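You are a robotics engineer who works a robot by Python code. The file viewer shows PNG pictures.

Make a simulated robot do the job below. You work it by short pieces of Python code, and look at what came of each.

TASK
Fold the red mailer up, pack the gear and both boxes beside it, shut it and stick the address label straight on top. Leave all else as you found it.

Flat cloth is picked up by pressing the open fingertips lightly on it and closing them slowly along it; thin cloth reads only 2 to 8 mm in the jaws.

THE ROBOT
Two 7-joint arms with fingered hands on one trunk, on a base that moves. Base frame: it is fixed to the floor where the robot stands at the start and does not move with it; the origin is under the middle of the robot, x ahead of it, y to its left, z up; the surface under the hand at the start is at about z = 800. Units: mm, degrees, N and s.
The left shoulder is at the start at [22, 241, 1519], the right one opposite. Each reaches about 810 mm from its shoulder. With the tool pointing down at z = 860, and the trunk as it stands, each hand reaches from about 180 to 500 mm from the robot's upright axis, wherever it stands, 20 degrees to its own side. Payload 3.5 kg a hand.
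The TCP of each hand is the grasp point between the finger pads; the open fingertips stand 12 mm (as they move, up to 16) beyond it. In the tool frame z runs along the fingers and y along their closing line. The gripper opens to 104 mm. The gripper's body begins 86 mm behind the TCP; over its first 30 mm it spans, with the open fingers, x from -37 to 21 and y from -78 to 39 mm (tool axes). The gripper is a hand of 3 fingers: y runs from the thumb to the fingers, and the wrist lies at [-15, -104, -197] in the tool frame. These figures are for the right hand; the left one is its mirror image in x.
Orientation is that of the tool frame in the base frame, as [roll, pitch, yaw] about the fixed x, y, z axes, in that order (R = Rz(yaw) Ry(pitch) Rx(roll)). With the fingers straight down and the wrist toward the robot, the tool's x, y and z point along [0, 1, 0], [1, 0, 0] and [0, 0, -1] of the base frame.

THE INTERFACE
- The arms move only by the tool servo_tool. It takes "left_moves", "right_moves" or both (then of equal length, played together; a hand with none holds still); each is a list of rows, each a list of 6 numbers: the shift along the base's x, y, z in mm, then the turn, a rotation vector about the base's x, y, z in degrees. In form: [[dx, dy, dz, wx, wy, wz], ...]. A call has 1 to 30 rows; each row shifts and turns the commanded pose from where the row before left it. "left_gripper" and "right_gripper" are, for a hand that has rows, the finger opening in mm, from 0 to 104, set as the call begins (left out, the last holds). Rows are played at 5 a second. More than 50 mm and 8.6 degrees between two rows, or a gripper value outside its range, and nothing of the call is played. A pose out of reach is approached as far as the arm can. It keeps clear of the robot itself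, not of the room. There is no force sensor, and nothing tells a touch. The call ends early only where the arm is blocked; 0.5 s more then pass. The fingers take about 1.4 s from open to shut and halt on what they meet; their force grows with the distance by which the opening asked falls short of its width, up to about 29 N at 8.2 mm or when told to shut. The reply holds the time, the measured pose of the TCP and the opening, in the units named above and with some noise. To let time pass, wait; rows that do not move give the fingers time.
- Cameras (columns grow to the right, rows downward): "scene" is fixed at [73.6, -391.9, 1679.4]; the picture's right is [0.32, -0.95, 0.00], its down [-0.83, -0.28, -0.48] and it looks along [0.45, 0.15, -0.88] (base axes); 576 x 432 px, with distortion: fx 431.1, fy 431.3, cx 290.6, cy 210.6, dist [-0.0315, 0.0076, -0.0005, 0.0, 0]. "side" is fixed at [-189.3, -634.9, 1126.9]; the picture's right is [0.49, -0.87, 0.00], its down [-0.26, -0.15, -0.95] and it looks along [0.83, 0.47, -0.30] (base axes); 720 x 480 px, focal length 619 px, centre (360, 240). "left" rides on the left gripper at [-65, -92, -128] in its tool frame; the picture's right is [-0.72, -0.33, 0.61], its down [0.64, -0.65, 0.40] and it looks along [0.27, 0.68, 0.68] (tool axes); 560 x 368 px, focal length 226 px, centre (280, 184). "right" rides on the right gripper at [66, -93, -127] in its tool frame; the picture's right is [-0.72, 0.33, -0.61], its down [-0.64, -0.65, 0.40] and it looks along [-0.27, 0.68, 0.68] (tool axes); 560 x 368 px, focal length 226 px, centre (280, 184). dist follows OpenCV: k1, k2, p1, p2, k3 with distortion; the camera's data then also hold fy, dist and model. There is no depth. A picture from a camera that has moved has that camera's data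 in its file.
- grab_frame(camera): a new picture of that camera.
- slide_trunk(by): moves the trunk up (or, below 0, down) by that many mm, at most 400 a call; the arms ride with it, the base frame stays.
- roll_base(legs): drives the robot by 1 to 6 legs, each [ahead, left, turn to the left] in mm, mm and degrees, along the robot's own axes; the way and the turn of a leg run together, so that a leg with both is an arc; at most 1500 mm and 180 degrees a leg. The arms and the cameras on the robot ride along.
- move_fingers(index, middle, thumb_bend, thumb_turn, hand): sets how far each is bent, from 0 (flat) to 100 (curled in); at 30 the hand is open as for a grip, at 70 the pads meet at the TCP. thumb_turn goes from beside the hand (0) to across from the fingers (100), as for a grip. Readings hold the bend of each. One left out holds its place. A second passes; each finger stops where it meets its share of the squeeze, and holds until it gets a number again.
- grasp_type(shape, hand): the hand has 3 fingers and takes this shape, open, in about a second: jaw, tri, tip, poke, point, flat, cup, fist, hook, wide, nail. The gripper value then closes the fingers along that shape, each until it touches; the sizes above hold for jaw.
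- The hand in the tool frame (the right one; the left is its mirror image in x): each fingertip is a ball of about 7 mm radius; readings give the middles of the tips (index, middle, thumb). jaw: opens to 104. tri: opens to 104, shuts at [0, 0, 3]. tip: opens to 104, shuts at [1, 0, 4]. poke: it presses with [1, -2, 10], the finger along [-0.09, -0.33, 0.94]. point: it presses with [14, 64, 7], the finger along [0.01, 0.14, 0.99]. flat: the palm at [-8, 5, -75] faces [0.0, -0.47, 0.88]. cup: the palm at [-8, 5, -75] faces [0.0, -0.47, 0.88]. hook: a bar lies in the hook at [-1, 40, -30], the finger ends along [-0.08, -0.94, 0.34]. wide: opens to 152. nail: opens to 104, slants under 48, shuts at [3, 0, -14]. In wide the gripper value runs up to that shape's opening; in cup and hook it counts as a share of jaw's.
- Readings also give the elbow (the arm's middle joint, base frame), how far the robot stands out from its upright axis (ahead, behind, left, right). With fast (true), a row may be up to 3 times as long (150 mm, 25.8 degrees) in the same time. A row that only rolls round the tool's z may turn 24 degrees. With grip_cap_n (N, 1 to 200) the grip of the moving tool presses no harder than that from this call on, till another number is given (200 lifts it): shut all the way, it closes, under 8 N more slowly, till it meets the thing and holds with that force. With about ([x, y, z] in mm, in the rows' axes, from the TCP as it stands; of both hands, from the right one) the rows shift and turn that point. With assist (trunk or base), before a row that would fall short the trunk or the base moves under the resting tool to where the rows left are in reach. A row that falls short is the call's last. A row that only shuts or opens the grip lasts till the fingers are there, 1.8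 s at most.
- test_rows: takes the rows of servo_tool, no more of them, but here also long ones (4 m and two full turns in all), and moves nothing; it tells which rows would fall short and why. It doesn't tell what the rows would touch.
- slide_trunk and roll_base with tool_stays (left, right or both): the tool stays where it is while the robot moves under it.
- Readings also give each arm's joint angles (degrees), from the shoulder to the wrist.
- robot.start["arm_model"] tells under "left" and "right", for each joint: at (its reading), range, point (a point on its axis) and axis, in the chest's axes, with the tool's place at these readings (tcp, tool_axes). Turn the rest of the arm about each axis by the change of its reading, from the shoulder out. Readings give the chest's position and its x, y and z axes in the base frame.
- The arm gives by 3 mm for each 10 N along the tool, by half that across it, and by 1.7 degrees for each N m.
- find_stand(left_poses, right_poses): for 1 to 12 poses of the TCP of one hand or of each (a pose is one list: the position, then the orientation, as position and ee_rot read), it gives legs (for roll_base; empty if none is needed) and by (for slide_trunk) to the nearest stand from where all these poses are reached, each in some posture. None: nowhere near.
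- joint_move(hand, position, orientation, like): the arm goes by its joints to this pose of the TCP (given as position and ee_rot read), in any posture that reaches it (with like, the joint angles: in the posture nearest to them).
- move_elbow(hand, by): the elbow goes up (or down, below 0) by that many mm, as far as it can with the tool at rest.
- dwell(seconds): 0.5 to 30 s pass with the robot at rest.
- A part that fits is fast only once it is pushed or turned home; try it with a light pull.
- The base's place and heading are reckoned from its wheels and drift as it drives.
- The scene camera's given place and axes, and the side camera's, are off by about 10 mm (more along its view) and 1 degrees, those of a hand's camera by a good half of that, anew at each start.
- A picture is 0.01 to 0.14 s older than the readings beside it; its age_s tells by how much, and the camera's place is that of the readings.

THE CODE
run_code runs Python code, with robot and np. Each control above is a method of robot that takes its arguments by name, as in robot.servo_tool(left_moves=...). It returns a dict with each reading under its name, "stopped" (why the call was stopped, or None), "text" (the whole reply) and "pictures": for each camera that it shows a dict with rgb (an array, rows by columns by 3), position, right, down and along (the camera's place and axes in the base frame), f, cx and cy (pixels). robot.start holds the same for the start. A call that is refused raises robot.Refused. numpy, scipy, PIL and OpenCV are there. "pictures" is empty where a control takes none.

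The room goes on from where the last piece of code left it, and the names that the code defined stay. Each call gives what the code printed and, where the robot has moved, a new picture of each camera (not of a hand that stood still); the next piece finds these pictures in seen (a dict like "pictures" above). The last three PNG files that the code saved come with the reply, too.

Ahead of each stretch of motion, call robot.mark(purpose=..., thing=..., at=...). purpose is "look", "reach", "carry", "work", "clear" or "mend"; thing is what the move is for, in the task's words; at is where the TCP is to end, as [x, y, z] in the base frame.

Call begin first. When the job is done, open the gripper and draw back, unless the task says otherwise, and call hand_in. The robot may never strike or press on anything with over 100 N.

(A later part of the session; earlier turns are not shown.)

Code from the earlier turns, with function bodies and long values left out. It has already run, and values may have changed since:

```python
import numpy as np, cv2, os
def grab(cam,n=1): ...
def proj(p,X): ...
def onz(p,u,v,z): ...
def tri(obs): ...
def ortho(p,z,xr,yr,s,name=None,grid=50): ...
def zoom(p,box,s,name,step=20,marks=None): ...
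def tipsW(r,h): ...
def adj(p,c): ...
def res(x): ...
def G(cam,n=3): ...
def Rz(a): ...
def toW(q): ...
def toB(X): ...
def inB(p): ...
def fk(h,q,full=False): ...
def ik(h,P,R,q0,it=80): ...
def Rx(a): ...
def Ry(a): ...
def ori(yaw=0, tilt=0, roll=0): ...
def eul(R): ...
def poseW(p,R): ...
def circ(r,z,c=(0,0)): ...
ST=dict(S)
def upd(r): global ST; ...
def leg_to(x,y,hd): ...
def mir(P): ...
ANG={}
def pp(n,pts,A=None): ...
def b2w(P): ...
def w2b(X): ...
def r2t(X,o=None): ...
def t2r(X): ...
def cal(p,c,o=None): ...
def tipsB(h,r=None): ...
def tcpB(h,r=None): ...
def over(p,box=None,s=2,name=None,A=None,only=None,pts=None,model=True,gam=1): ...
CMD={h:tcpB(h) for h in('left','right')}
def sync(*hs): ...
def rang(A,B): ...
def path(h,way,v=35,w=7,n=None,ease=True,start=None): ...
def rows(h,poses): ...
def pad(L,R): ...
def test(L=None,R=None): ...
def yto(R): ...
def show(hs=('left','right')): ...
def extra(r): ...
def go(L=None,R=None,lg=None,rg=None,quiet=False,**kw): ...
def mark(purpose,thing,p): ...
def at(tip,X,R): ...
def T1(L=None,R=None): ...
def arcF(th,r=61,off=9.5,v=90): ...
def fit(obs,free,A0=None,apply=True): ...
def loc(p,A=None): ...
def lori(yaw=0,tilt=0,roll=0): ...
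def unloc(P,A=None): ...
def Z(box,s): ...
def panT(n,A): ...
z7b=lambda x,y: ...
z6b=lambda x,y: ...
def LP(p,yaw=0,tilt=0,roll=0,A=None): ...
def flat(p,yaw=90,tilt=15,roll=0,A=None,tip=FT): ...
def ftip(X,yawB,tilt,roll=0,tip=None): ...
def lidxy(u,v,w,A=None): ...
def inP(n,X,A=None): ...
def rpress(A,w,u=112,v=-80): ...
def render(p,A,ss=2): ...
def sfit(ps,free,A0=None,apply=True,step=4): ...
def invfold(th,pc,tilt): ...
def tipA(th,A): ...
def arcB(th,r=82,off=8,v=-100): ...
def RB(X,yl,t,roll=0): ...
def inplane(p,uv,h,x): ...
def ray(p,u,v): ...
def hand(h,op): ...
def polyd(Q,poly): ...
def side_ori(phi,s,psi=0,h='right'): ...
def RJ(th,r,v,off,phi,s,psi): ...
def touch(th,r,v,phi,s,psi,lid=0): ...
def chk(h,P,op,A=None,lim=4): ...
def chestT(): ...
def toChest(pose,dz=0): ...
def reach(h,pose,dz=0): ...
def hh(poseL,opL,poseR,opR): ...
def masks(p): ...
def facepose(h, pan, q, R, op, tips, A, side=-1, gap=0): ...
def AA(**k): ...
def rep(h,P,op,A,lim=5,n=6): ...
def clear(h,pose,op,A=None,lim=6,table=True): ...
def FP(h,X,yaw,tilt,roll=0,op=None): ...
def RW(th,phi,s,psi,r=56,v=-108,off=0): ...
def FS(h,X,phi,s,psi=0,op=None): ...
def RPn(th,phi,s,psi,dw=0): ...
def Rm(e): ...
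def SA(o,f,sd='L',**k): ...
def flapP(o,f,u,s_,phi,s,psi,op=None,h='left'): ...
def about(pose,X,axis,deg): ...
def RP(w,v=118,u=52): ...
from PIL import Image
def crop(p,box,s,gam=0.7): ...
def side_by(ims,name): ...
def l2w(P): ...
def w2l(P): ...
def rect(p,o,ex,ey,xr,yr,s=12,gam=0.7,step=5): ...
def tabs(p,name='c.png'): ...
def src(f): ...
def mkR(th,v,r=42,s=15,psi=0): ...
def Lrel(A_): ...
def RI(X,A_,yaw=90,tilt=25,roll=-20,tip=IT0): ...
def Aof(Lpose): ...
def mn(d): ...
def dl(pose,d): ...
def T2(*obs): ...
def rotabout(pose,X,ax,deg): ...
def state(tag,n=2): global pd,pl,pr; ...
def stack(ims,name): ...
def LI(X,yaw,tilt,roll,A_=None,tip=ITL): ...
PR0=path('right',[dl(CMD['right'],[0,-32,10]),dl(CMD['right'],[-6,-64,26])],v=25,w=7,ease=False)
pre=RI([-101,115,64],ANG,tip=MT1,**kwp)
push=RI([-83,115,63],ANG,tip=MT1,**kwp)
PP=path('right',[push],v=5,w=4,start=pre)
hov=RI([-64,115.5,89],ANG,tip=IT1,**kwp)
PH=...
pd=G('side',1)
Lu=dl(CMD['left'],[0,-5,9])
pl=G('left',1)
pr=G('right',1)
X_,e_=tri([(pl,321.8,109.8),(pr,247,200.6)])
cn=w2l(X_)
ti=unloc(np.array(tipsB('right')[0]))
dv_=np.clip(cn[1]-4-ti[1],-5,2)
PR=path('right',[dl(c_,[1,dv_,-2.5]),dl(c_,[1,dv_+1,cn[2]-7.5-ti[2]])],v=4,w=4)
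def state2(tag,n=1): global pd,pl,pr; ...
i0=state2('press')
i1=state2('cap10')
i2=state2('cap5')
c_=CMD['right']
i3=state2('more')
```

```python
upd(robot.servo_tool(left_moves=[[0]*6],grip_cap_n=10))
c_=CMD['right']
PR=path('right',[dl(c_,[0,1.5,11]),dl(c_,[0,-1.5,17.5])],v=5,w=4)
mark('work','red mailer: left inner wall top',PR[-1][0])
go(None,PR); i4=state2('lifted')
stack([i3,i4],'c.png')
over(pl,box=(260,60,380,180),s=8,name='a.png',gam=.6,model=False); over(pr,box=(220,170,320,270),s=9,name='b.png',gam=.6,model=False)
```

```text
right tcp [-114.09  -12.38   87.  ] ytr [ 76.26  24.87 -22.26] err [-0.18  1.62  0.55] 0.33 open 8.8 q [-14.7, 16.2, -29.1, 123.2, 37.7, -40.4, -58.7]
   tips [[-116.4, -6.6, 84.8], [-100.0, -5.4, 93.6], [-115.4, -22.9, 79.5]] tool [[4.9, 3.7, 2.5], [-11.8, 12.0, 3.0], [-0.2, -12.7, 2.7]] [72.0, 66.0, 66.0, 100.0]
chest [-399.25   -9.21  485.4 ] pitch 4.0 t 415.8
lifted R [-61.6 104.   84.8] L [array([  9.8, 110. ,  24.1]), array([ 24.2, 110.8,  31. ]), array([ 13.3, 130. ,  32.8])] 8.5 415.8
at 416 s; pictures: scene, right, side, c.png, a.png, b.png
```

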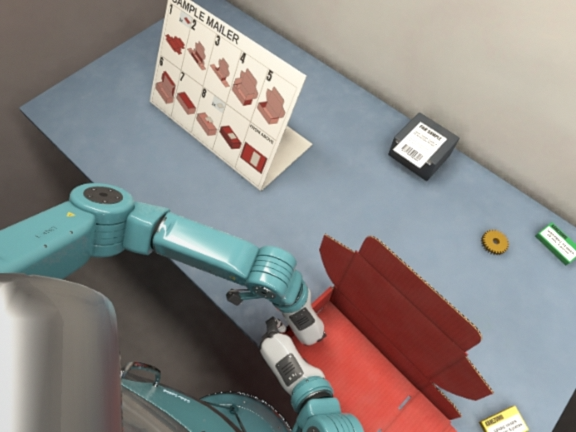

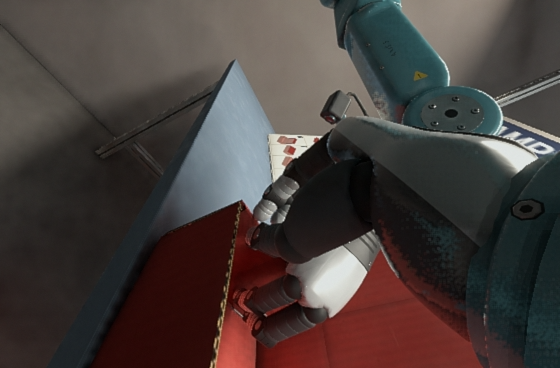

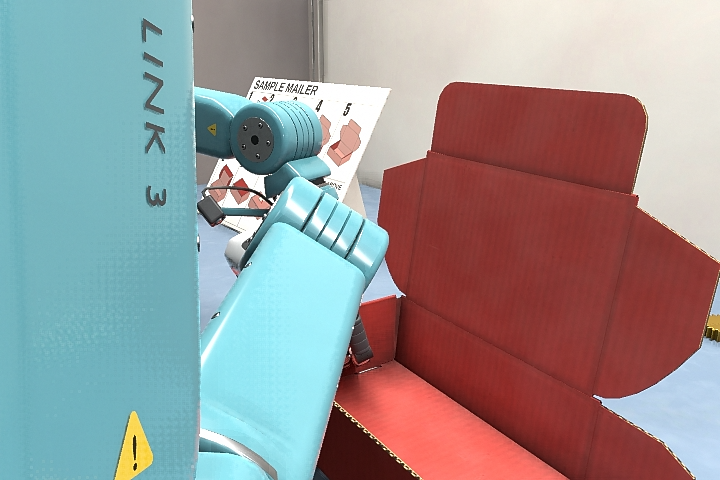

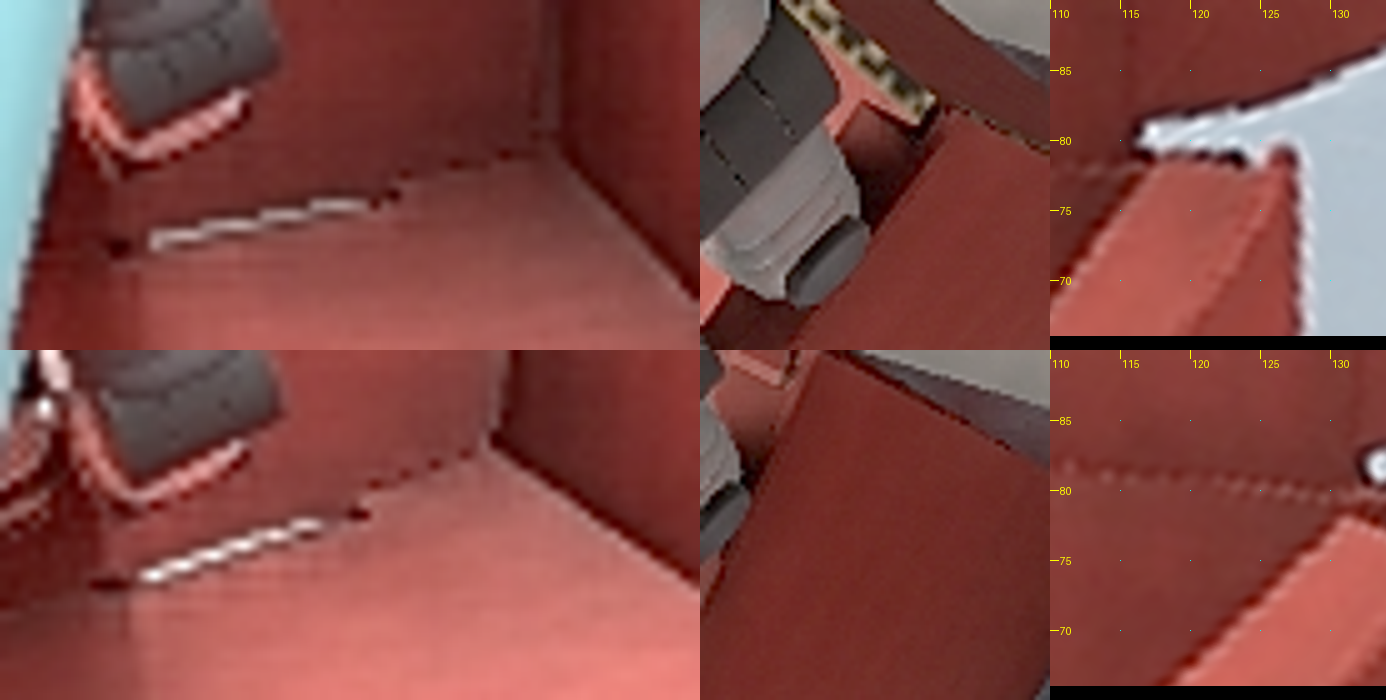

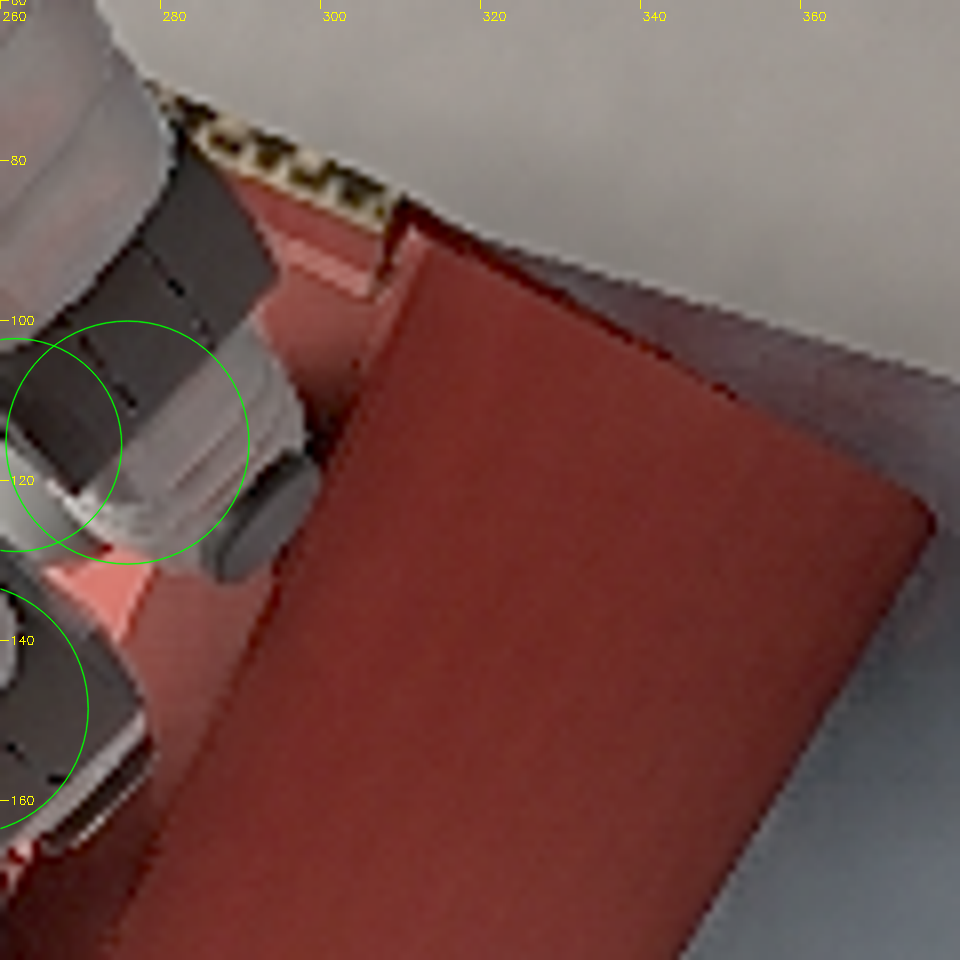

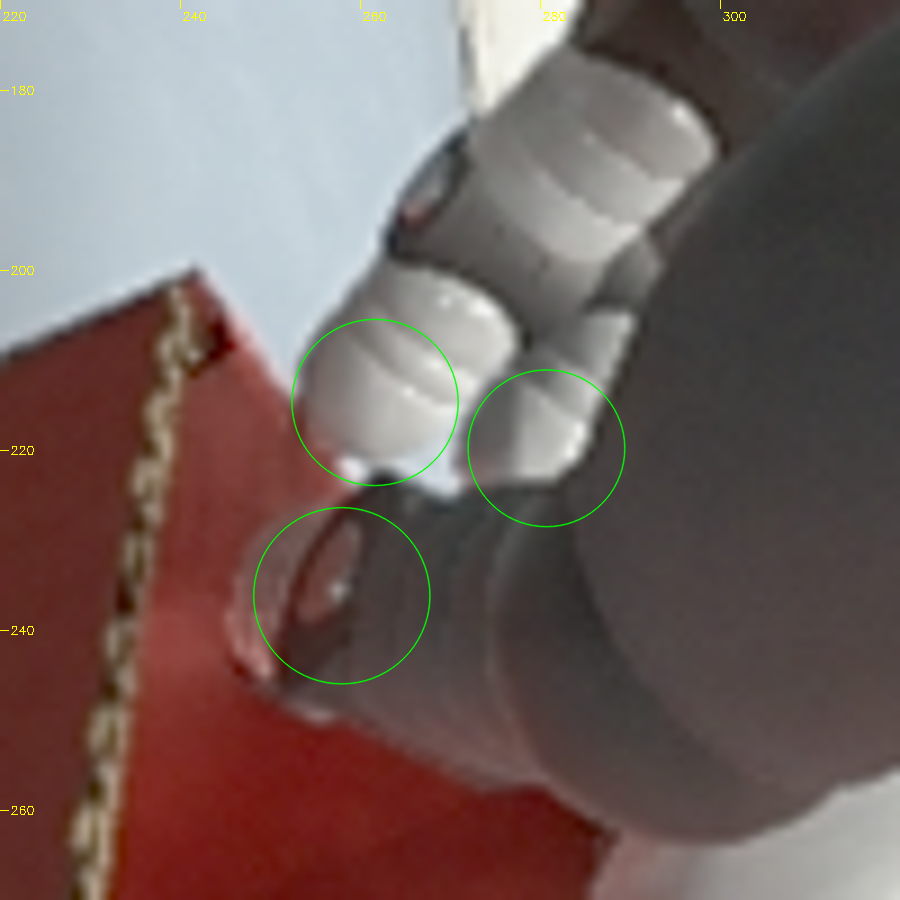

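```python
upd(robot.dwell(seconds=.5)); show()
pl=G('left',2); pd=G('side',2); pr=G('right',2); ps=G('scene',2)
ANG.update(yaw=-15,du=-83,dv=-128,B=87,F=88,sL=84,iL=96,oL=90)
sfit([ps,pl,pd,pr],['du','dv','yaw','B','lid'],step=2)
for h in ('left','right'):
    print(h,[np.round(unloc(np.array(t)),1) for t in tipsB(h)])
over(pl,box=(180,0,430,320),s=3,name='a.png',gam=.7); over(pd,box=(320,270,460,400),s=7,name='b.png',gam=.6,model=False)
side_by([rect(pl,[77,0,0],[0,1,0],[0,0,1],(108,138),(62,97),s=15),rect(pr,[0,0,1.7],[1,0,0],[0,1,0],(18,68),(108,128),s=14,gam=.5)],'c.png')
```

```text
left tcp [-42.94 -27.12  32.1 ] ytr [-114.28  -15.81   18.21] err [ 2.27 -2.79  4.1 ] 0.19 open 6.9 q [53.6, 17.6, -86.1, 93.1, -126.9, 57.2, 132.8]
   tips [[-49.7, -32.4, 24.2], [-36.9, -38.4, 30.8], [-37.8, -15.9, 32.9]] tool [[-5.5, 9.4, 4.0], [9.9, 7.8, 2.3], [-0.7, -12.1, 2.5]] [69.0, 70.0, 66.0, 100.0]
right tcp [-114.76  -11.71   85.6 ] ytr [ 76.26  24.87 -22.26] err [-0.85  2.29 -0.85] 0.33 open 10.0 q [-14.7, 16.4, -29.0, 123.2, 37.7, -40.3, -58.7]
   tips [[-115.7, 1.6, 84.8], [-100.6, -4.7, 92.2], [-116.1, -22.2, 78.1]] tool [[6.1, 11.2, 4.1], [-11.8, 12.0, 3.0], [-0.2, -12.7, 2.7]] [67.0, 66.0, 66.0, 100.0]
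chest [-399.25   -9.21  485.5 ] pitch 4.0 t 416.5
{'du': -83.3, 'dv': -140.0, 'yaw': -14.3, 'B': 87.3, 'lid': -5.9} cost 11716 -> 503
left [array([  6.1, 112.6,  24.2]), array([ 19.9, 109.9,  30.8]), array([ 13.6, 131.4,  32.9])]
right [array([-66.3, 129.2,  84.8]), array([-50.1, 126.8,  92.2]), array([-60.8, 106. ,  78.1])]
at 417 s; pictures: scene, side, a.png, b.png, c.png
```

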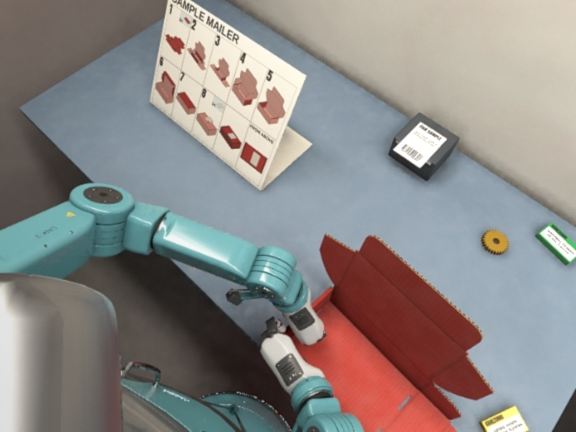

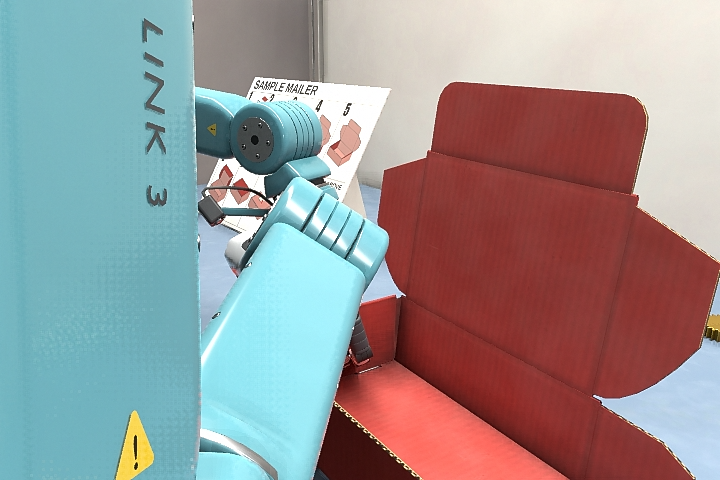

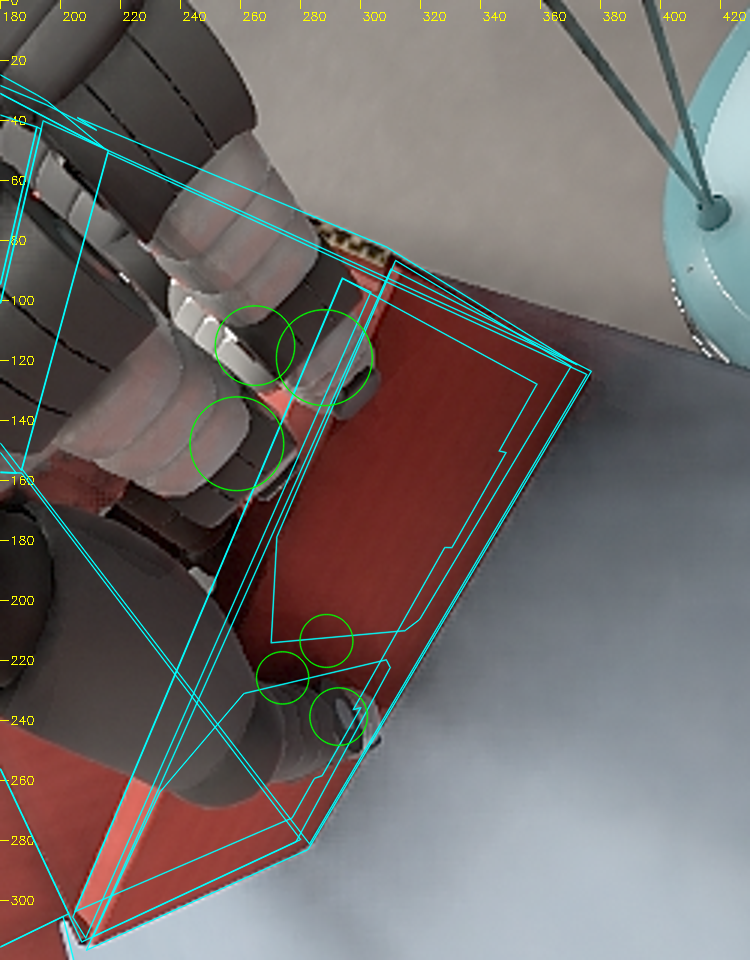

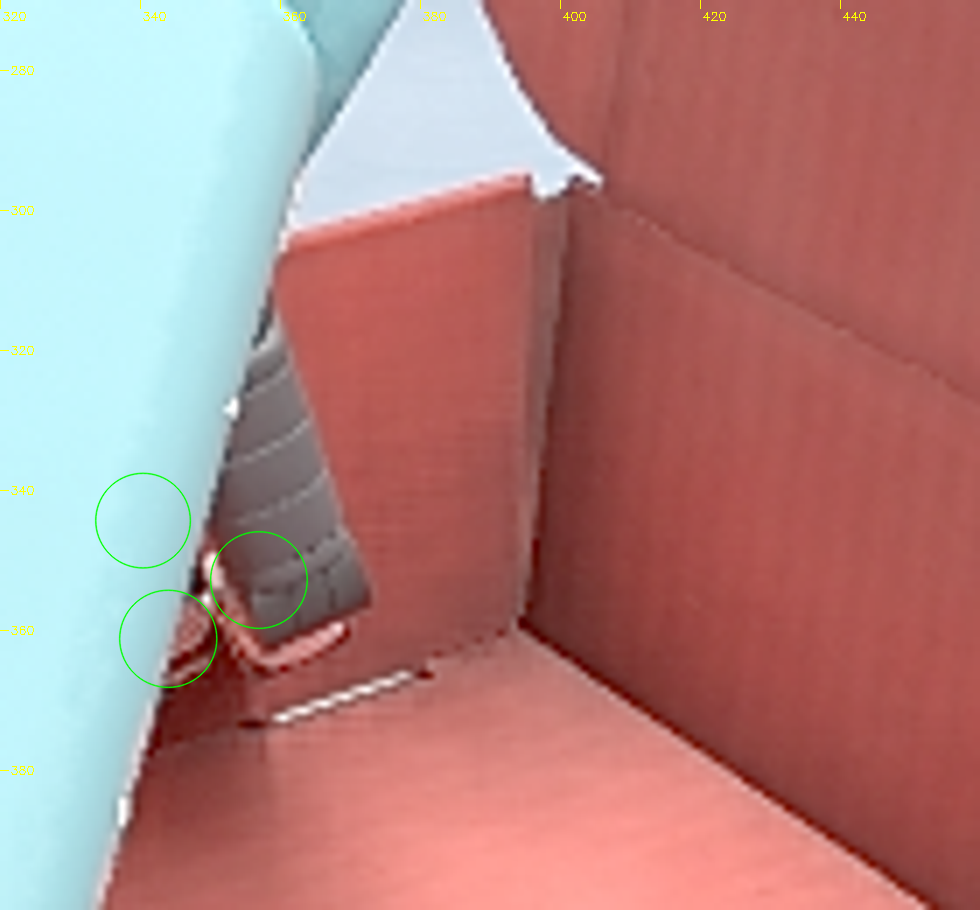

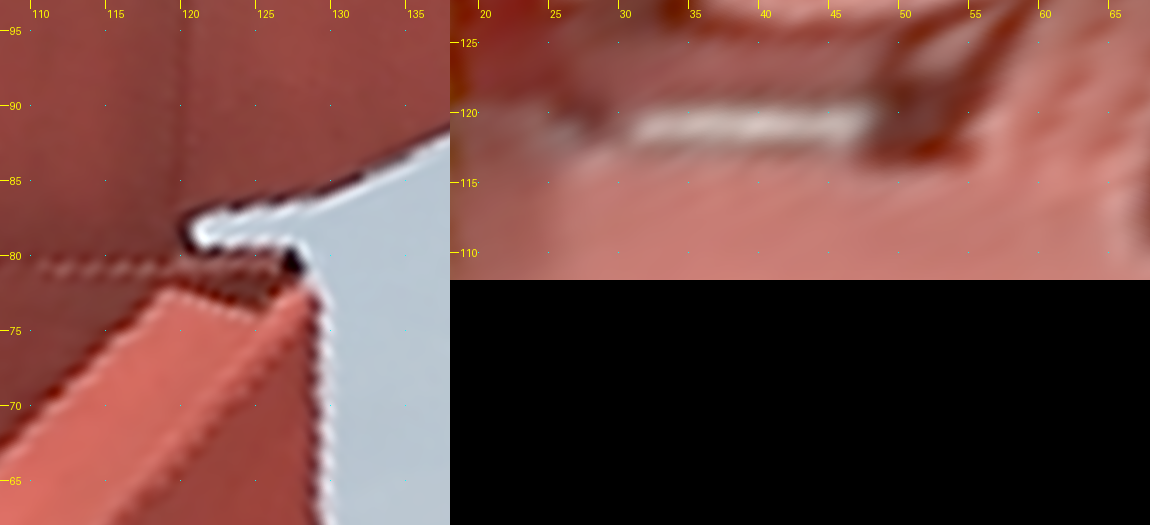

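```python
mark('clear','red mailer: left double wall',CMD['left'][0])
c_=CMD['right']
go(None,path('right',[dl(c_,[0,-1,6]),dl(c_,[0,-10,8])],v=5,w=4),quiet=True)
r=upd(robot.servo_tool(left_moves=[[0]*6]*3,left_gripper=17))
pl=G('left',2); pd=G('side',2); pr=G('right',2)
for h in ('left','right'):
    print(h,[np.round(unloc(np.array(t)),1) for t in tipsB(h)])
over(pd,box=(320,270,460,400),s=7,name='b.png',gam=.6,model=False)
side_by([rect(pl,[77,0,0],[0,1,0],[0,0,1],(108,138),(62,97),s=15),rect(pr,[0,0,1.7],[1,0,0],[0,1,0],(18,68),(108,128),s=14,gam=.5)],'c.png')
```

```text
left [array([  5.1, 109. ,  18.3]), array([ 19.3, 105. ,  24.5]), array([ 15.3, 138. ,  29.6])]
right [array([-65.8, 119. ,  94. ]), array([-49.6, 116.6, 101.3]), array([-60.2,  95.8,  87.3])]
at 419 s; pictures: scene, right, left, side, b.png, c.png
```

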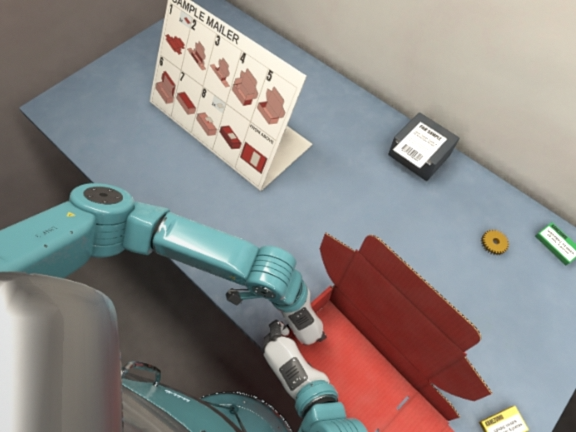

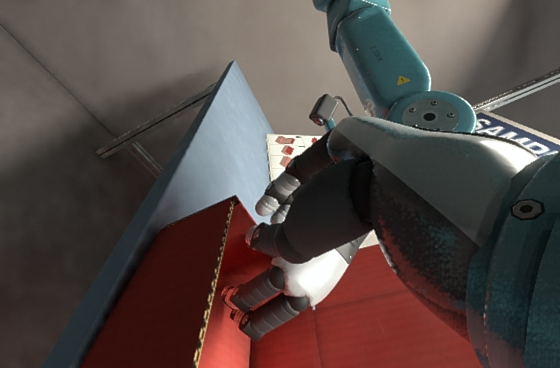

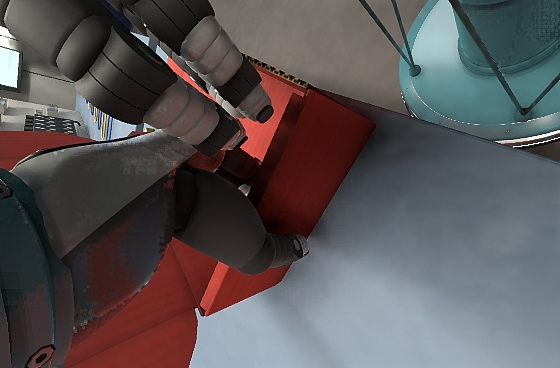

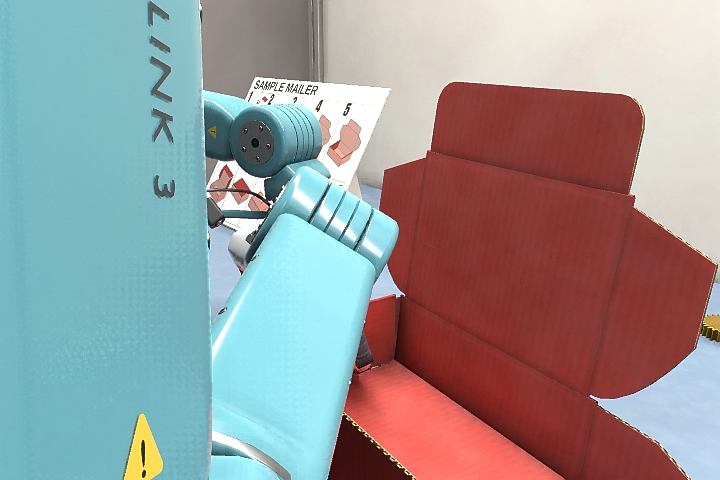

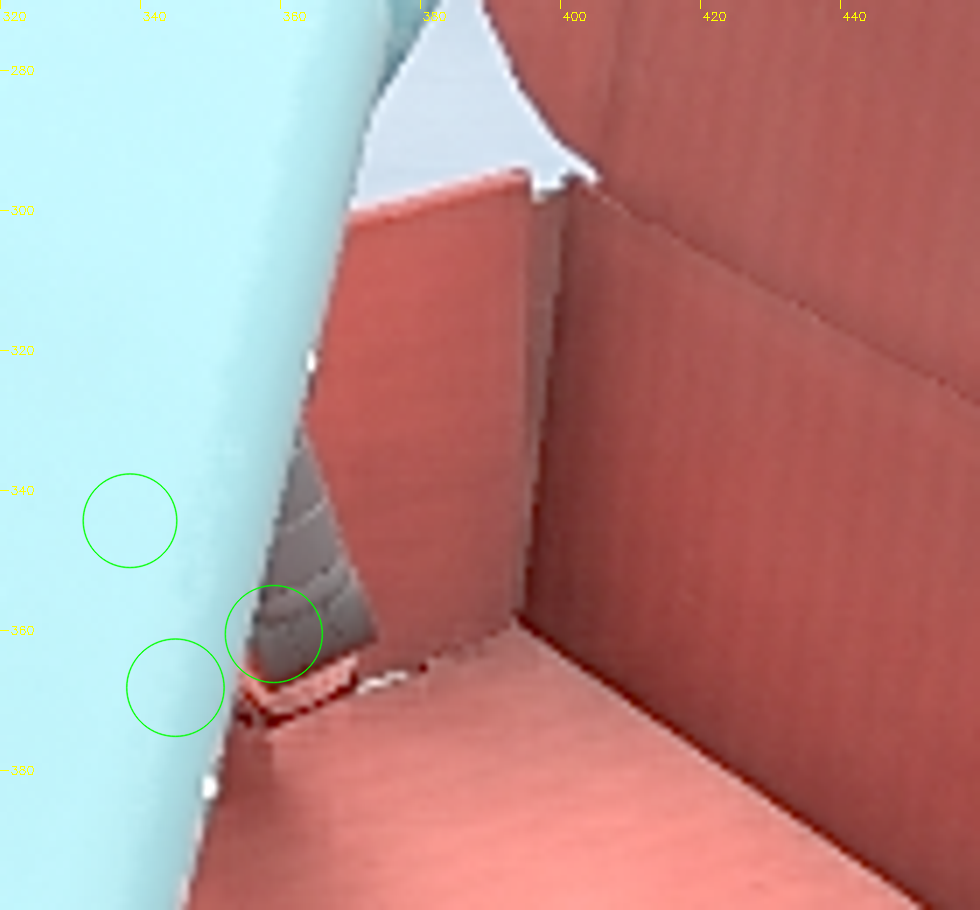

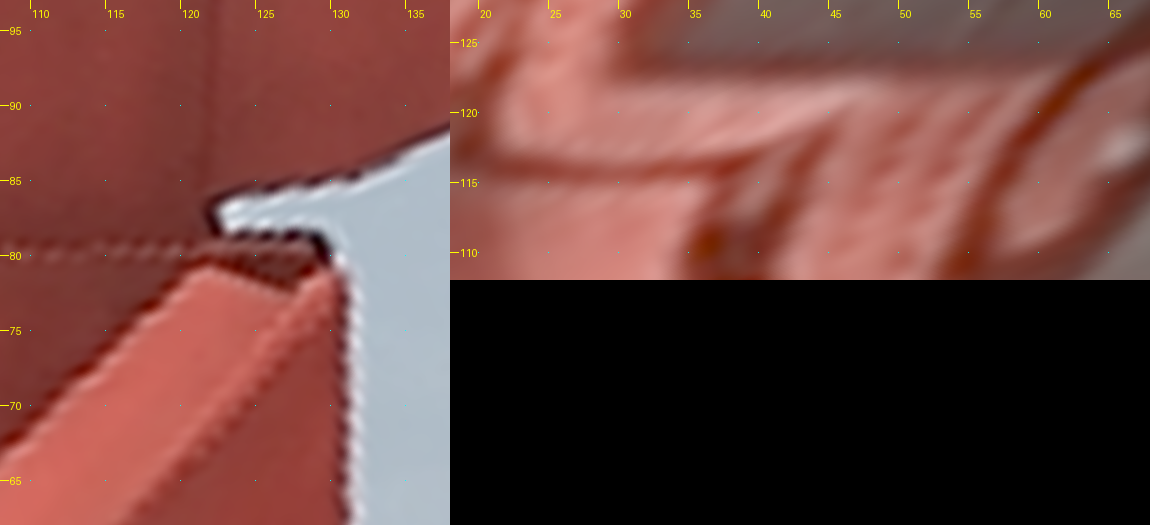

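```python
import time
for f in [G,over,sfit,go,path,T1,LP,lori,side_ori,at,dl,mkR,RI,LI,FP,FS,facepose,flapP,Lrel,clear,hand,reach,panT,AA,SA,loc,unloc,rect,mark]:
    try: src(f)
    except Exception as e: print(f,e)
print(ANG)
```

```text
{'du': -83.31663125865776, 'dv': -139.95413089847642, 'yaw': -14.280836770312002, 'F': 88, 'eFR': -7, 'eFL': 90, 'hz': 1, 'B': 87.26078142227108, 'lid': -5.921094595613688, 'dR': 0, 'dL': 0, 'eBR': -0.585345443036839, 'tuck': 0, 'eBL': 90, 'oL': 90, 'sL': 84, 'iL': 96}
at 419 s; pictures: none, as the robot has not moved
```

```python
for f in [G,over,sfit,go,path,T1,LP,lori,side_ori,at,dl,mkR,RI,LI,FP,FS,facepose,flapP,Lrel,clear,hand,reach,panT,AA,SA,loc,unloc,rect,mark]:
    try:
        s_=src(f); print(s_)
    except Exception as e: print(f,e)
```

```text
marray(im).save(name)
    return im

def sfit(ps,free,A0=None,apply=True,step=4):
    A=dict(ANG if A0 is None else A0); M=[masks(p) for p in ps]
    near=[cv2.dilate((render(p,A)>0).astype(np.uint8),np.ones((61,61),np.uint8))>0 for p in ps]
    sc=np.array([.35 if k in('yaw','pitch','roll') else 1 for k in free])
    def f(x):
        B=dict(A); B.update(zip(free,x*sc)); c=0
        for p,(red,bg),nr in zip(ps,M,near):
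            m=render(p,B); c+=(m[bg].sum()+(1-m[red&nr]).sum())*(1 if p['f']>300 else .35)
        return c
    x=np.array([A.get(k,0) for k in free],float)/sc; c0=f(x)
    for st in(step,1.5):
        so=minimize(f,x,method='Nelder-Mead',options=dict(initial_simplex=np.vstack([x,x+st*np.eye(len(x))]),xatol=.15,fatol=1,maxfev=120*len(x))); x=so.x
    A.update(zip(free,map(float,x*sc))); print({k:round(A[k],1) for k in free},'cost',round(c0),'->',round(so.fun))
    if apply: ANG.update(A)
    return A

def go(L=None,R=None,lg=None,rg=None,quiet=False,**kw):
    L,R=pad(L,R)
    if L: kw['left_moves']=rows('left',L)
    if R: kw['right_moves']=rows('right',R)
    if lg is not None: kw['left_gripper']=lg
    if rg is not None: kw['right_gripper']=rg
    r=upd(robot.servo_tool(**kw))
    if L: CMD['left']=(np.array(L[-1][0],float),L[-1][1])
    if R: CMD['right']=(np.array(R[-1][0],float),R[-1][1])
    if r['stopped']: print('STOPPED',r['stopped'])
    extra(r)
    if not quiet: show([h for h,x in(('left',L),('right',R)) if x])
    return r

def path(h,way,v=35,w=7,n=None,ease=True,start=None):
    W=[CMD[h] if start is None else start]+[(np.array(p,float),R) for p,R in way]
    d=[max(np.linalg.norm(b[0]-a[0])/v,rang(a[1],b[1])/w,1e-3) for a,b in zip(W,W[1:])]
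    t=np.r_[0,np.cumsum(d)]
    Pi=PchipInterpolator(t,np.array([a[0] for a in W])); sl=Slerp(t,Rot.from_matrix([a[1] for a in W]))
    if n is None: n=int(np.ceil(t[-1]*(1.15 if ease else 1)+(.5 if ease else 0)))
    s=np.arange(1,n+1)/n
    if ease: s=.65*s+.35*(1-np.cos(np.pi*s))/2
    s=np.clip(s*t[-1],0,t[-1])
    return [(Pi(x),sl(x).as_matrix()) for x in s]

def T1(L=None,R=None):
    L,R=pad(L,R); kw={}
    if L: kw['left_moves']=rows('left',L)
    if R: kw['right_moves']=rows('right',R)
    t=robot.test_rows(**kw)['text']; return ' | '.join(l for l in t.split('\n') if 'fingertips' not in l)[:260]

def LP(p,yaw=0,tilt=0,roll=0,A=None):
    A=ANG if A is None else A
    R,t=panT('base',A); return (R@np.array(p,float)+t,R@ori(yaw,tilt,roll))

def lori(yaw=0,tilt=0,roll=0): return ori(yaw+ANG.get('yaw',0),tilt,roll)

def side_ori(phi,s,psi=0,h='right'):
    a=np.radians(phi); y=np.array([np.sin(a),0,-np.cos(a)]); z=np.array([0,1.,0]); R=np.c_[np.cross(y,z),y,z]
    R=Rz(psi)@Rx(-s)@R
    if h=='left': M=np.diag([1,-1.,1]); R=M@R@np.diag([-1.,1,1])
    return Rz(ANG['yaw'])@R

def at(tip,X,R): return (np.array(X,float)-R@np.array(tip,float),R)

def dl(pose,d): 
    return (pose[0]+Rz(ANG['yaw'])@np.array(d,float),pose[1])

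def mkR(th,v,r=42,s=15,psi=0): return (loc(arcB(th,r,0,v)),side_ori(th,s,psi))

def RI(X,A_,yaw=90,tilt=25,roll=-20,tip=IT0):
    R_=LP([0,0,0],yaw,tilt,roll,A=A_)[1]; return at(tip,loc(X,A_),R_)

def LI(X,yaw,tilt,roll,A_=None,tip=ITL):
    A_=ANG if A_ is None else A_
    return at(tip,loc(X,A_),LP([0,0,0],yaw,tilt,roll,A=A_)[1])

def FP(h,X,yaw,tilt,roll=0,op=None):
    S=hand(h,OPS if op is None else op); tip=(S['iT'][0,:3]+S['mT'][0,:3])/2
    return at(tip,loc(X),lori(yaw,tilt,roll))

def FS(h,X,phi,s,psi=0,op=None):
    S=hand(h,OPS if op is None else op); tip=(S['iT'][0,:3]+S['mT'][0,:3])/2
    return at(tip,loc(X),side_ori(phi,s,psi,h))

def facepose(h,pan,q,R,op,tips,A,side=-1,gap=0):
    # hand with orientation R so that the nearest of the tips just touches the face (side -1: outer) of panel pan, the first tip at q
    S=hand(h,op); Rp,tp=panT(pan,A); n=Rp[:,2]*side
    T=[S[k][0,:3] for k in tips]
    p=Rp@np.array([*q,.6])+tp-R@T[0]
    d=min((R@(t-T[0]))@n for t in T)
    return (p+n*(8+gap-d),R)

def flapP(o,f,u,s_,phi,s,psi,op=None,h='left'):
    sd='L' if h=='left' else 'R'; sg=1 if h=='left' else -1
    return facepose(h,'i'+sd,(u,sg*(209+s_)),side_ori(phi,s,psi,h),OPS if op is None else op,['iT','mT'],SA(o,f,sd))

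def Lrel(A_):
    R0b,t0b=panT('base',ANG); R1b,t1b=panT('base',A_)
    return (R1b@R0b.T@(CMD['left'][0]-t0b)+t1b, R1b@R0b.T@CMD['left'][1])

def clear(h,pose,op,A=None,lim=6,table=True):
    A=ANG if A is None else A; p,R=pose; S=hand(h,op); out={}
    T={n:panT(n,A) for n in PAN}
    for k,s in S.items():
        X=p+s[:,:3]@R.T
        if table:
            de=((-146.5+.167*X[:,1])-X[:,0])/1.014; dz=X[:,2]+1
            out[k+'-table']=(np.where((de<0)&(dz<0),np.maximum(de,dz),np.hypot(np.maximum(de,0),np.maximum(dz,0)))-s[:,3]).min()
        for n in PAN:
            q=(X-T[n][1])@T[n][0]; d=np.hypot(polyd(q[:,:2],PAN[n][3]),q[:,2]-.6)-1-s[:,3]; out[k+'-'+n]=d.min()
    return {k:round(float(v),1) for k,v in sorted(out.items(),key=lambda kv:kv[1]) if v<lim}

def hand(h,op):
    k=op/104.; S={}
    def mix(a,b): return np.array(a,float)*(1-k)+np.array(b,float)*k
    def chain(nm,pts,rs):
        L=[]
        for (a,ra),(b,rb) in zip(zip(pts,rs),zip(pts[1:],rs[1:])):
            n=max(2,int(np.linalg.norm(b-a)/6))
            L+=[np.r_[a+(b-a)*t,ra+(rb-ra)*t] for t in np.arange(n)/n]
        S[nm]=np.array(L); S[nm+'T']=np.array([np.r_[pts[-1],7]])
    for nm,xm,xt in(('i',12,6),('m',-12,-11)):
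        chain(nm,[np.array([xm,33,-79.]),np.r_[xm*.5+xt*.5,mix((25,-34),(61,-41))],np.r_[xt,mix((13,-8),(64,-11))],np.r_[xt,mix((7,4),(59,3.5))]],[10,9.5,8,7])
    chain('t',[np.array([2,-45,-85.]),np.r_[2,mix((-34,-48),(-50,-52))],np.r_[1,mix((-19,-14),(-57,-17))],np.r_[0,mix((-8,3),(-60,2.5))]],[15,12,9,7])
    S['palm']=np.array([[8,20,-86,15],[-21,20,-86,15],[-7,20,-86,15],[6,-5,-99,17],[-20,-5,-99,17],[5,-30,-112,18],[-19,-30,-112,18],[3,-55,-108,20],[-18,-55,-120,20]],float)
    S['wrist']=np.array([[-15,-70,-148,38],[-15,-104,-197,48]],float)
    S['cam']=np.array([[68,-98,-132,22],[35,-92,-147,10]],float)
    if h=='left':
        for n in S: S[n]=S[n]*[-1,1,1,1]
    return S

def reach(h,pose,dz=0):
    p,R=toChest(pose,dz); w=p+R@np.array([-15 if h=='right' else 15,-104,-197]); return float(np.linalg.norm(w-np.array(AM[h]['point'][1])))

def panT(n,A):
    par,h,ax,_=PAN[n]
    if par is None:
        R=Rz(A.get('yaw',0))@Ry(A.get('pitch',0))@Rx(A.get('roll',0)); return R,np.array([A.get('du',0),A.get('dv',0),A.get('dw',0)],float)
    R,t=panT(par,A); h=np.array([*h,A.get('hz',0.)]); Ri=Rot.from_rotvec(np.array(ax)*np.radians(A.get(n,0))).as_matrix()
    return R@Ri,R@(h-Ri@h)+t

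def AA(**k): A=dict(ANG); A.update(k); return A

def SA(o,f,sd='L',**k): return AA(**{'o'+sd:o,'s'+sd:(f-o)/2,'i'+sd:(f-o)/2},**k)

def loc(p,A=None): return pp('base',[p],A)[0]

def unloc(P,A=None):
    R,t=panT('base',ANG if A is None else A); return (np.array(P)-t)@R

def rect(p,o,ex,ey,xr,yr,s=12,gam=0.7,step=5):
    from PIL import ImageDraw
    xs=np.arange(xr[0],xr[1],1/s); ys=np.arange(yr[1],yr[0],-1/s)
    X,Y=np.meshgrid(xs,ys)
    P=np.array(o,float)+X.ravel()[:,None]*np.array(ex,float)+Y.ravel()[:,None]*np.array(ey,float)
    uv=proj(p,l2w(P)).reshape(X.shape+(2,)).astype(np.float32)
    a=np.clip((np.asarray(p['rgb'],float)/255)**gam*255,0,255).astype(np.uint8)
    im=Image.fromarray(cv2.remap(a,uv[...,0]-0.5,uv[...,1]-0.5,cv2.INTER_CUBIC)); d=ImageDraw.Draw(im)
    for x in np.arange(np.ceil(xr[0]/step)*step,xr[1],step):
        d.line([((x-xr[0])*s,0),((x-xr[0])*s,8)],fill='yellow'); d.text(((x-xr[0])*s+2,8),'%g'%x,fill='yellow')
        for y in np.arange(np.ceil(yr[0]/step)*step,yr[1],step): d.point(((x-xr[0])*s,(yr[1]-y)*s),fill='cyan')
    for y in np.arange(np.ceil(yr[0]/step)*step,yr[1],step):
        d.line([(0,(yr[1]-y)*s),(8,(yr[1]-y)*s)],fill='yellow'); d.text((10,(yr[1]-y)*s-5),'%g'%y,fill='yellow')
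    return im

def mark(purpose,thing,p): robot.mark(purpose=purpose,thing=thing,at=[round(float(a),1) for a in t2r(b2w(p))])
at 419 s; pictures: none, as the robot has not moved
```

```python
print(src(G)); print(src(over)); print(src(tri)); print(src(onz)); print(src(crop))
ps=G('scene',3); pd=G('side',3); pl=G('left',3); pr=G('right',3)
side_by([crop(ps,(0,0,576,432),1.6,0.8),crop(pd,(0,0,720,480),1.44,0.8)],'a.png') if False else None
print(src(side_by)); print(src(stack))
```

```text
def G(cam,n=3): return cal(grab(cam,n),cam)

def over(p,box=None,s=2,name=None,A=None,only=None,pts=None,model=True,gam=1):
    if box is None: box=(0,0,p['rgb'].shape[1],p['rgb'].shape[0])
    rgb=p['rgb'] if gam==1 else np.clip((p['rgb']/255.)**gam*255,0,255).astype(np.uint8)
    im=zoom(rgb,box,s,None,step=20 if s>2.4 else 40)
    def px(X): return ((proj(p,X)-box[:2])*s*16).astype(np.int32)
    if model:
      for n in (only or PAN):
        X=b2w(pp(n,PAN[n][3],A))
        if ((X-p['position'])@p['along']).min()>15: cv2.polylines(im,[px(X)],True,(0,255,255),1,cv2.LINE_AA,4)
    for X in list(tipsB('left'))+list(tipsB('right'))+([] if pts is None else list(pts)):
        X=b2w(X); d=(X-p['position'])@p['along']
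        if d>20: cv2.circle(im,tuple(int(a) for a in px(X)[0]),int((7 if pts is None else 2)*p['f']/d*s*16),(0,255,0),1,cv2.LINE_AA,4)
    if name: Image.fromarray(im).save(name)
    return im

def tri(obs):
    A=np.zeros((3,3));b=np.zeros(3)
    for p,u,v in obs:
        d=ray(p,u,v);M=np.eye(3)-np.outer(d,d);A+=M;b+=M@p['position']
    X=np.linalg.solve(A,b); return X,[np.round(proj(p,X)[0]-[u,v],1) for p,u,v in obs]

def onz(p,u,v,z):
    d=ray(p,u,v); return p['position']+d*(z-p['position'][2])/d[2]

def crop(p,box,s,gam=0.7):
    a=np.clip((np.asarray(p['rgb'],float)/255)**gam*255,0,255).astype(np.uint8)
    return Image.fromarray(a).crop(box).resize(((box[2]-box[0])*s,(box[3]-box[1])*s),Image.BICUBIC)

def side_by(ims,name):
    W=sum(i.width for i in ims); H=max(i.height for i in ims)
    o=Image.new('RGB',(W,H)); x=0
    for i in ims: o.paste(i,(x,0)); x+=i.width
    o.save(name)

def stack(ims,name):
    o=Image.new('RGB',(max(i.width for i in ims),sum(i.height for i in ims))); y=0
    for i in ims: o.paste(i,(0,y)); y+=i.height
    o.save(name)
at 419 s; pictures: none, as the robot has not moved
```

```python
sfit([ps,pd],['du','dv','yaw'],step=2,apply=False)
over(ps,None,2,'a.png',gam=.8); over(pd,None,1.6,'b.png',gam=.8)
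side_by([crop(pl,(0,0,560,368),1,.8),crop(pr,(0,0,560,368),1,.8)],'c.png')
```

```text
{'du': -83.7, 'dv': -137.3, 'yaw': -14.9} cost 871 -> 219
at 419 s; pictures: a.png, b.png, c.png
```

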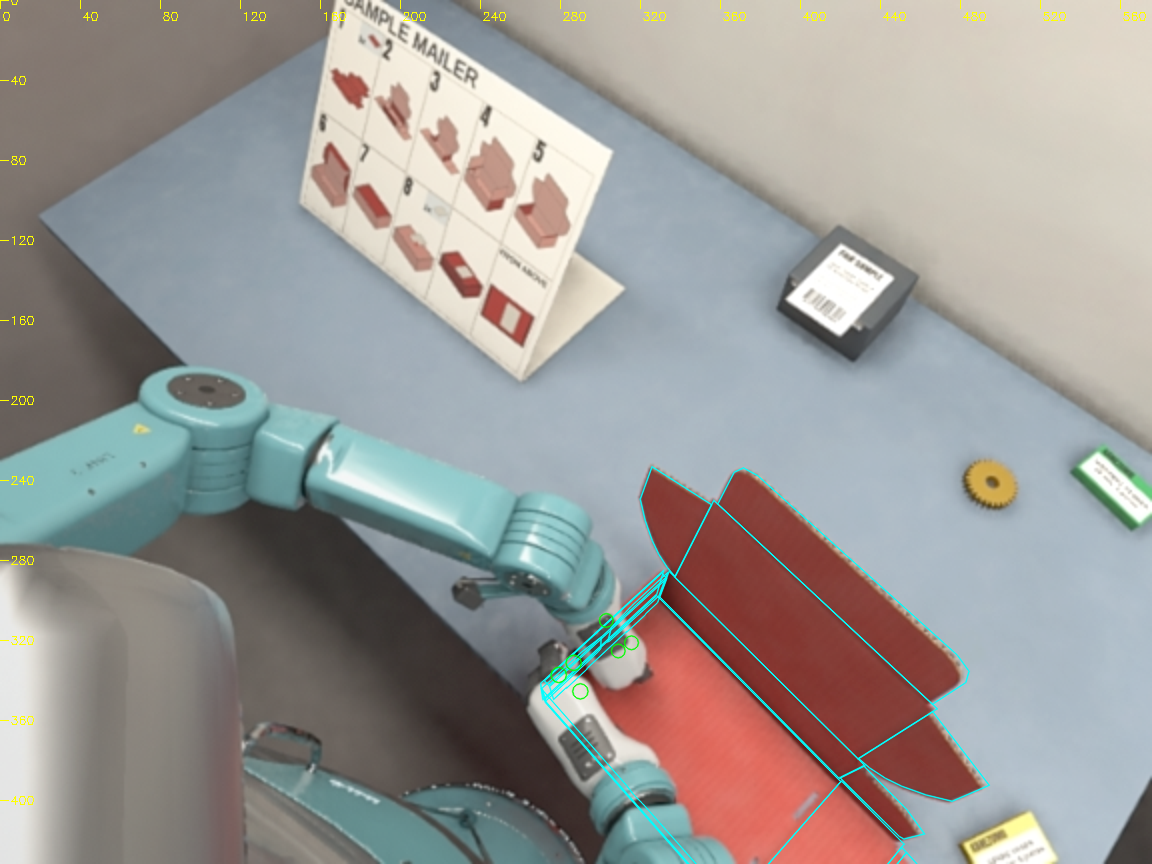

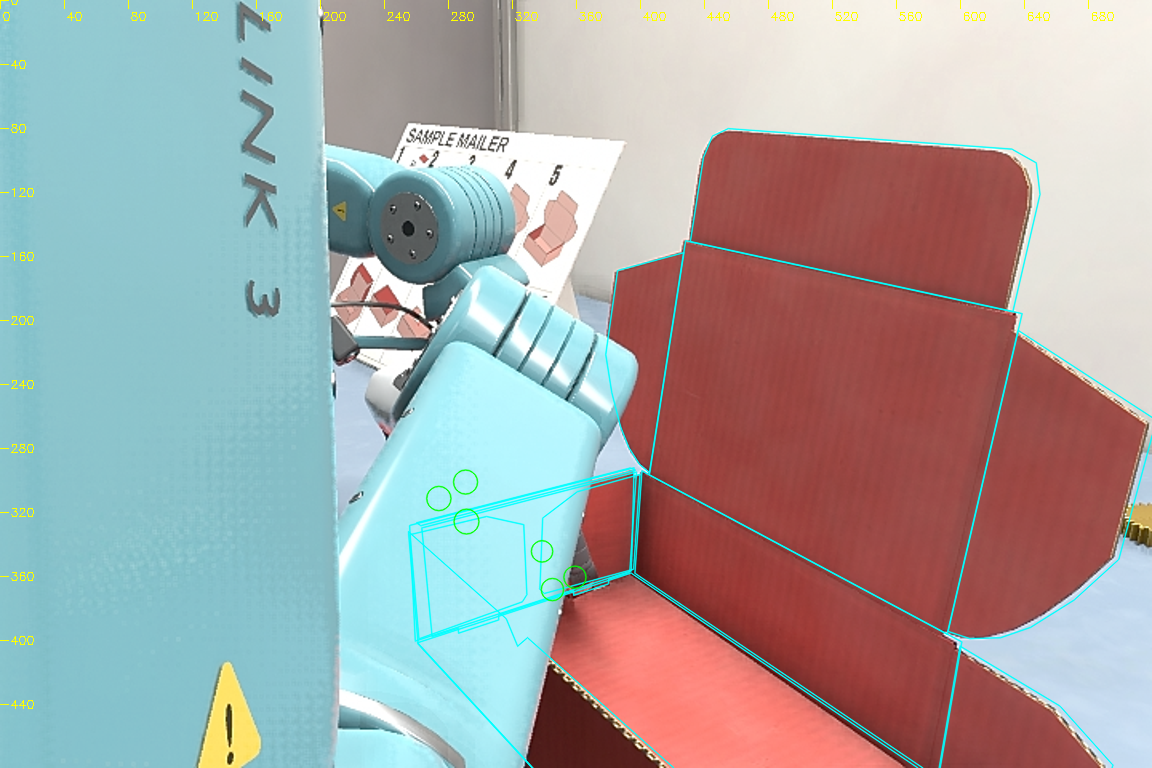

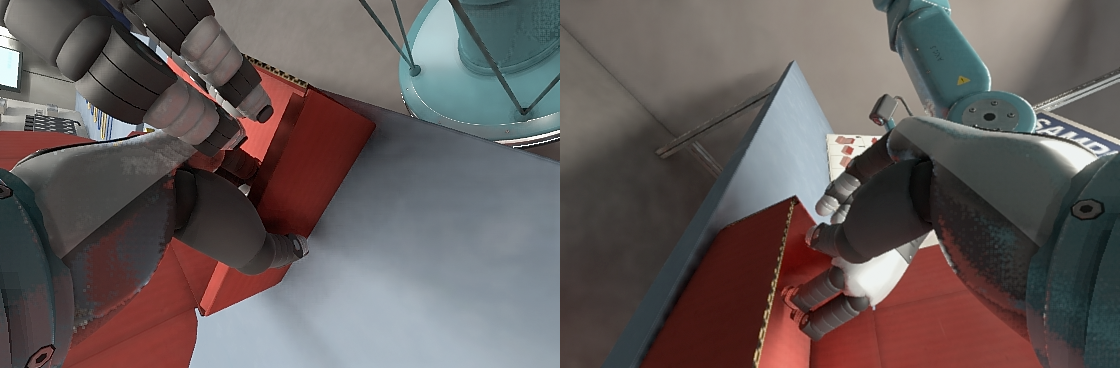

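```python
import types,inspect
print(src(src))
fs=[k for k,v in globals().items() if isinstance(v,types.FunctionType)]
print(fs)
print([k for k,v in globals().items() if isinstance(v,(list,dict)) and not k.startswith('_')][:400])
```

```text
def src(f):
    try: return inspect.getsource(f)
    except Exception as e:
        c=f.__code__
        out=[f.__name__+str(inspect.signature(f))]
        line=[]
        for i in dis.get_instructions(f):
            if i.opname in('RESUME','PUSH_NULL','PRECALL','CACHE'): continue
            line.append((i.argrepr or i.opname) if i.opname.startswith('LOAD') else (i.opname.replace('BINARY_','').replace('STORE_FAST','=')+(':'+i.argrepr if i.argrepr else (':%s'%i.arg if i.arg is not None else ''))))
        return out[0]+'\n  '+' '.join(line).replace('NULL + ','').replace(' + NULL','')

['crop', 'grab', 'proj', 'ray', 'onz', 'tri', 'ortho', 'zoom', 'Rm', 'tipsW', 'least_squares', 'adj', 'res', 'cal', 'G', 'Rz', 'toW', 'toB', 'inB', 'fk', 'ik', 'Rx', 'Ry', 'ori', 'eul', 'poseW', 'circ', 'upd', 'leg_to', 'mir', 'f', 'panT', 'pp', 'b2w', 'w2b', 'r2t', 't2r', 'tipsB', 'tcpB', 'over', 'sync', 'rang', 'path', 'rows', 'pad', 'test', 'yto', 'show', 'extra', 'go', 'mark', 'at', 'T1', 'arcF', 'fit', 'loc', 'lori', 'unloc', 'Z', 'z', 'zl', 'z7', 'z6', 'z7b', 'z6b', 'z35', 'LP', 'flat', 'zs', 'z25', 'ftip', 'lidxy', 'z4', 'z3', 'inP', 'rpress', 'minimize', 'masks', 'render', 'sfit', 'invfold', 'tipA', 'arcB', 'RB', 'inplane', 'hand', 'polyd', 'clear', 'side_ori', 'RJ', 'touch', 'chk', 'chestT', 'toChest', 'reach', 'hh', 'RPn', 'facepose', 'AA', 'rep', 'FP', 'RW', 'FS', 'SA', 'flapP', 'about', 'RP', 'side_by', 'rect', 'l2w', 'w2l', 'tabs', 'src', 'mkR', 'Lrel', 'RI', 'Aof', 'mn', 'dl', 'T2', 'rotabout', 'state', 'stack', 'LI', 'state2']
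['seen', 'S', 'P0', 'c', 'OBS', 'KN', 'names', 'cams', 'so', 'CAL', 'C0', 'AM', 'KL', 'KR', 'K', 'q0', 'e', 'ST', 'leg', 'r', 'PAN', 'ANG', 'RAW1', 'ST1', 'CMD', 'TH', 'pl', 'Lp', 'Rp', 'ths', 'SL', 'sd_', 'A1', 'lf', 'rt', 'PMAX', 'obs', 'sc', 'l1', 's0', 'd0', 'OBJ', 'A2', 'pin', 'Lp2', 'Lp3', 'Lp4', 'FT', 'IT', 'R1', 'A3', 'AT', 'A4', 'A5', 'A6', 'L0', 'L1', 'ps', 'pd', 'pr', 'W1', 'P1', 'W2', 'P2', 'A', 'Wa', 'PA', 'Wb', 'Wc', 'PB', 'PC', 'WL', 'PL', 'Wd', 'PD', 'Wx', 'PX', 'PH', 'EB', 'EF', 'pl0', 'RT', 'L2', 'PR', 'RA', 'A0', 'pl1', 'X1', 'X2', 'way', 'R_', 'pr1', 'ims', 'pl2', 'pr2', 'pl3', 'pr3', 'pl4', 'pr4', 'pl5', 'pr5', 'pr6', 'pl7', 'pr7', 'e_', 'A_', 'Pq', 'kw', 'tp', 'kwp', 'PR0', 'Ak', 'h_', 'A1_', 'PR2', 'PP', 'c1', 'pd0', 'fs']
at 419 s; pictures: none, as the robot has not moved
```

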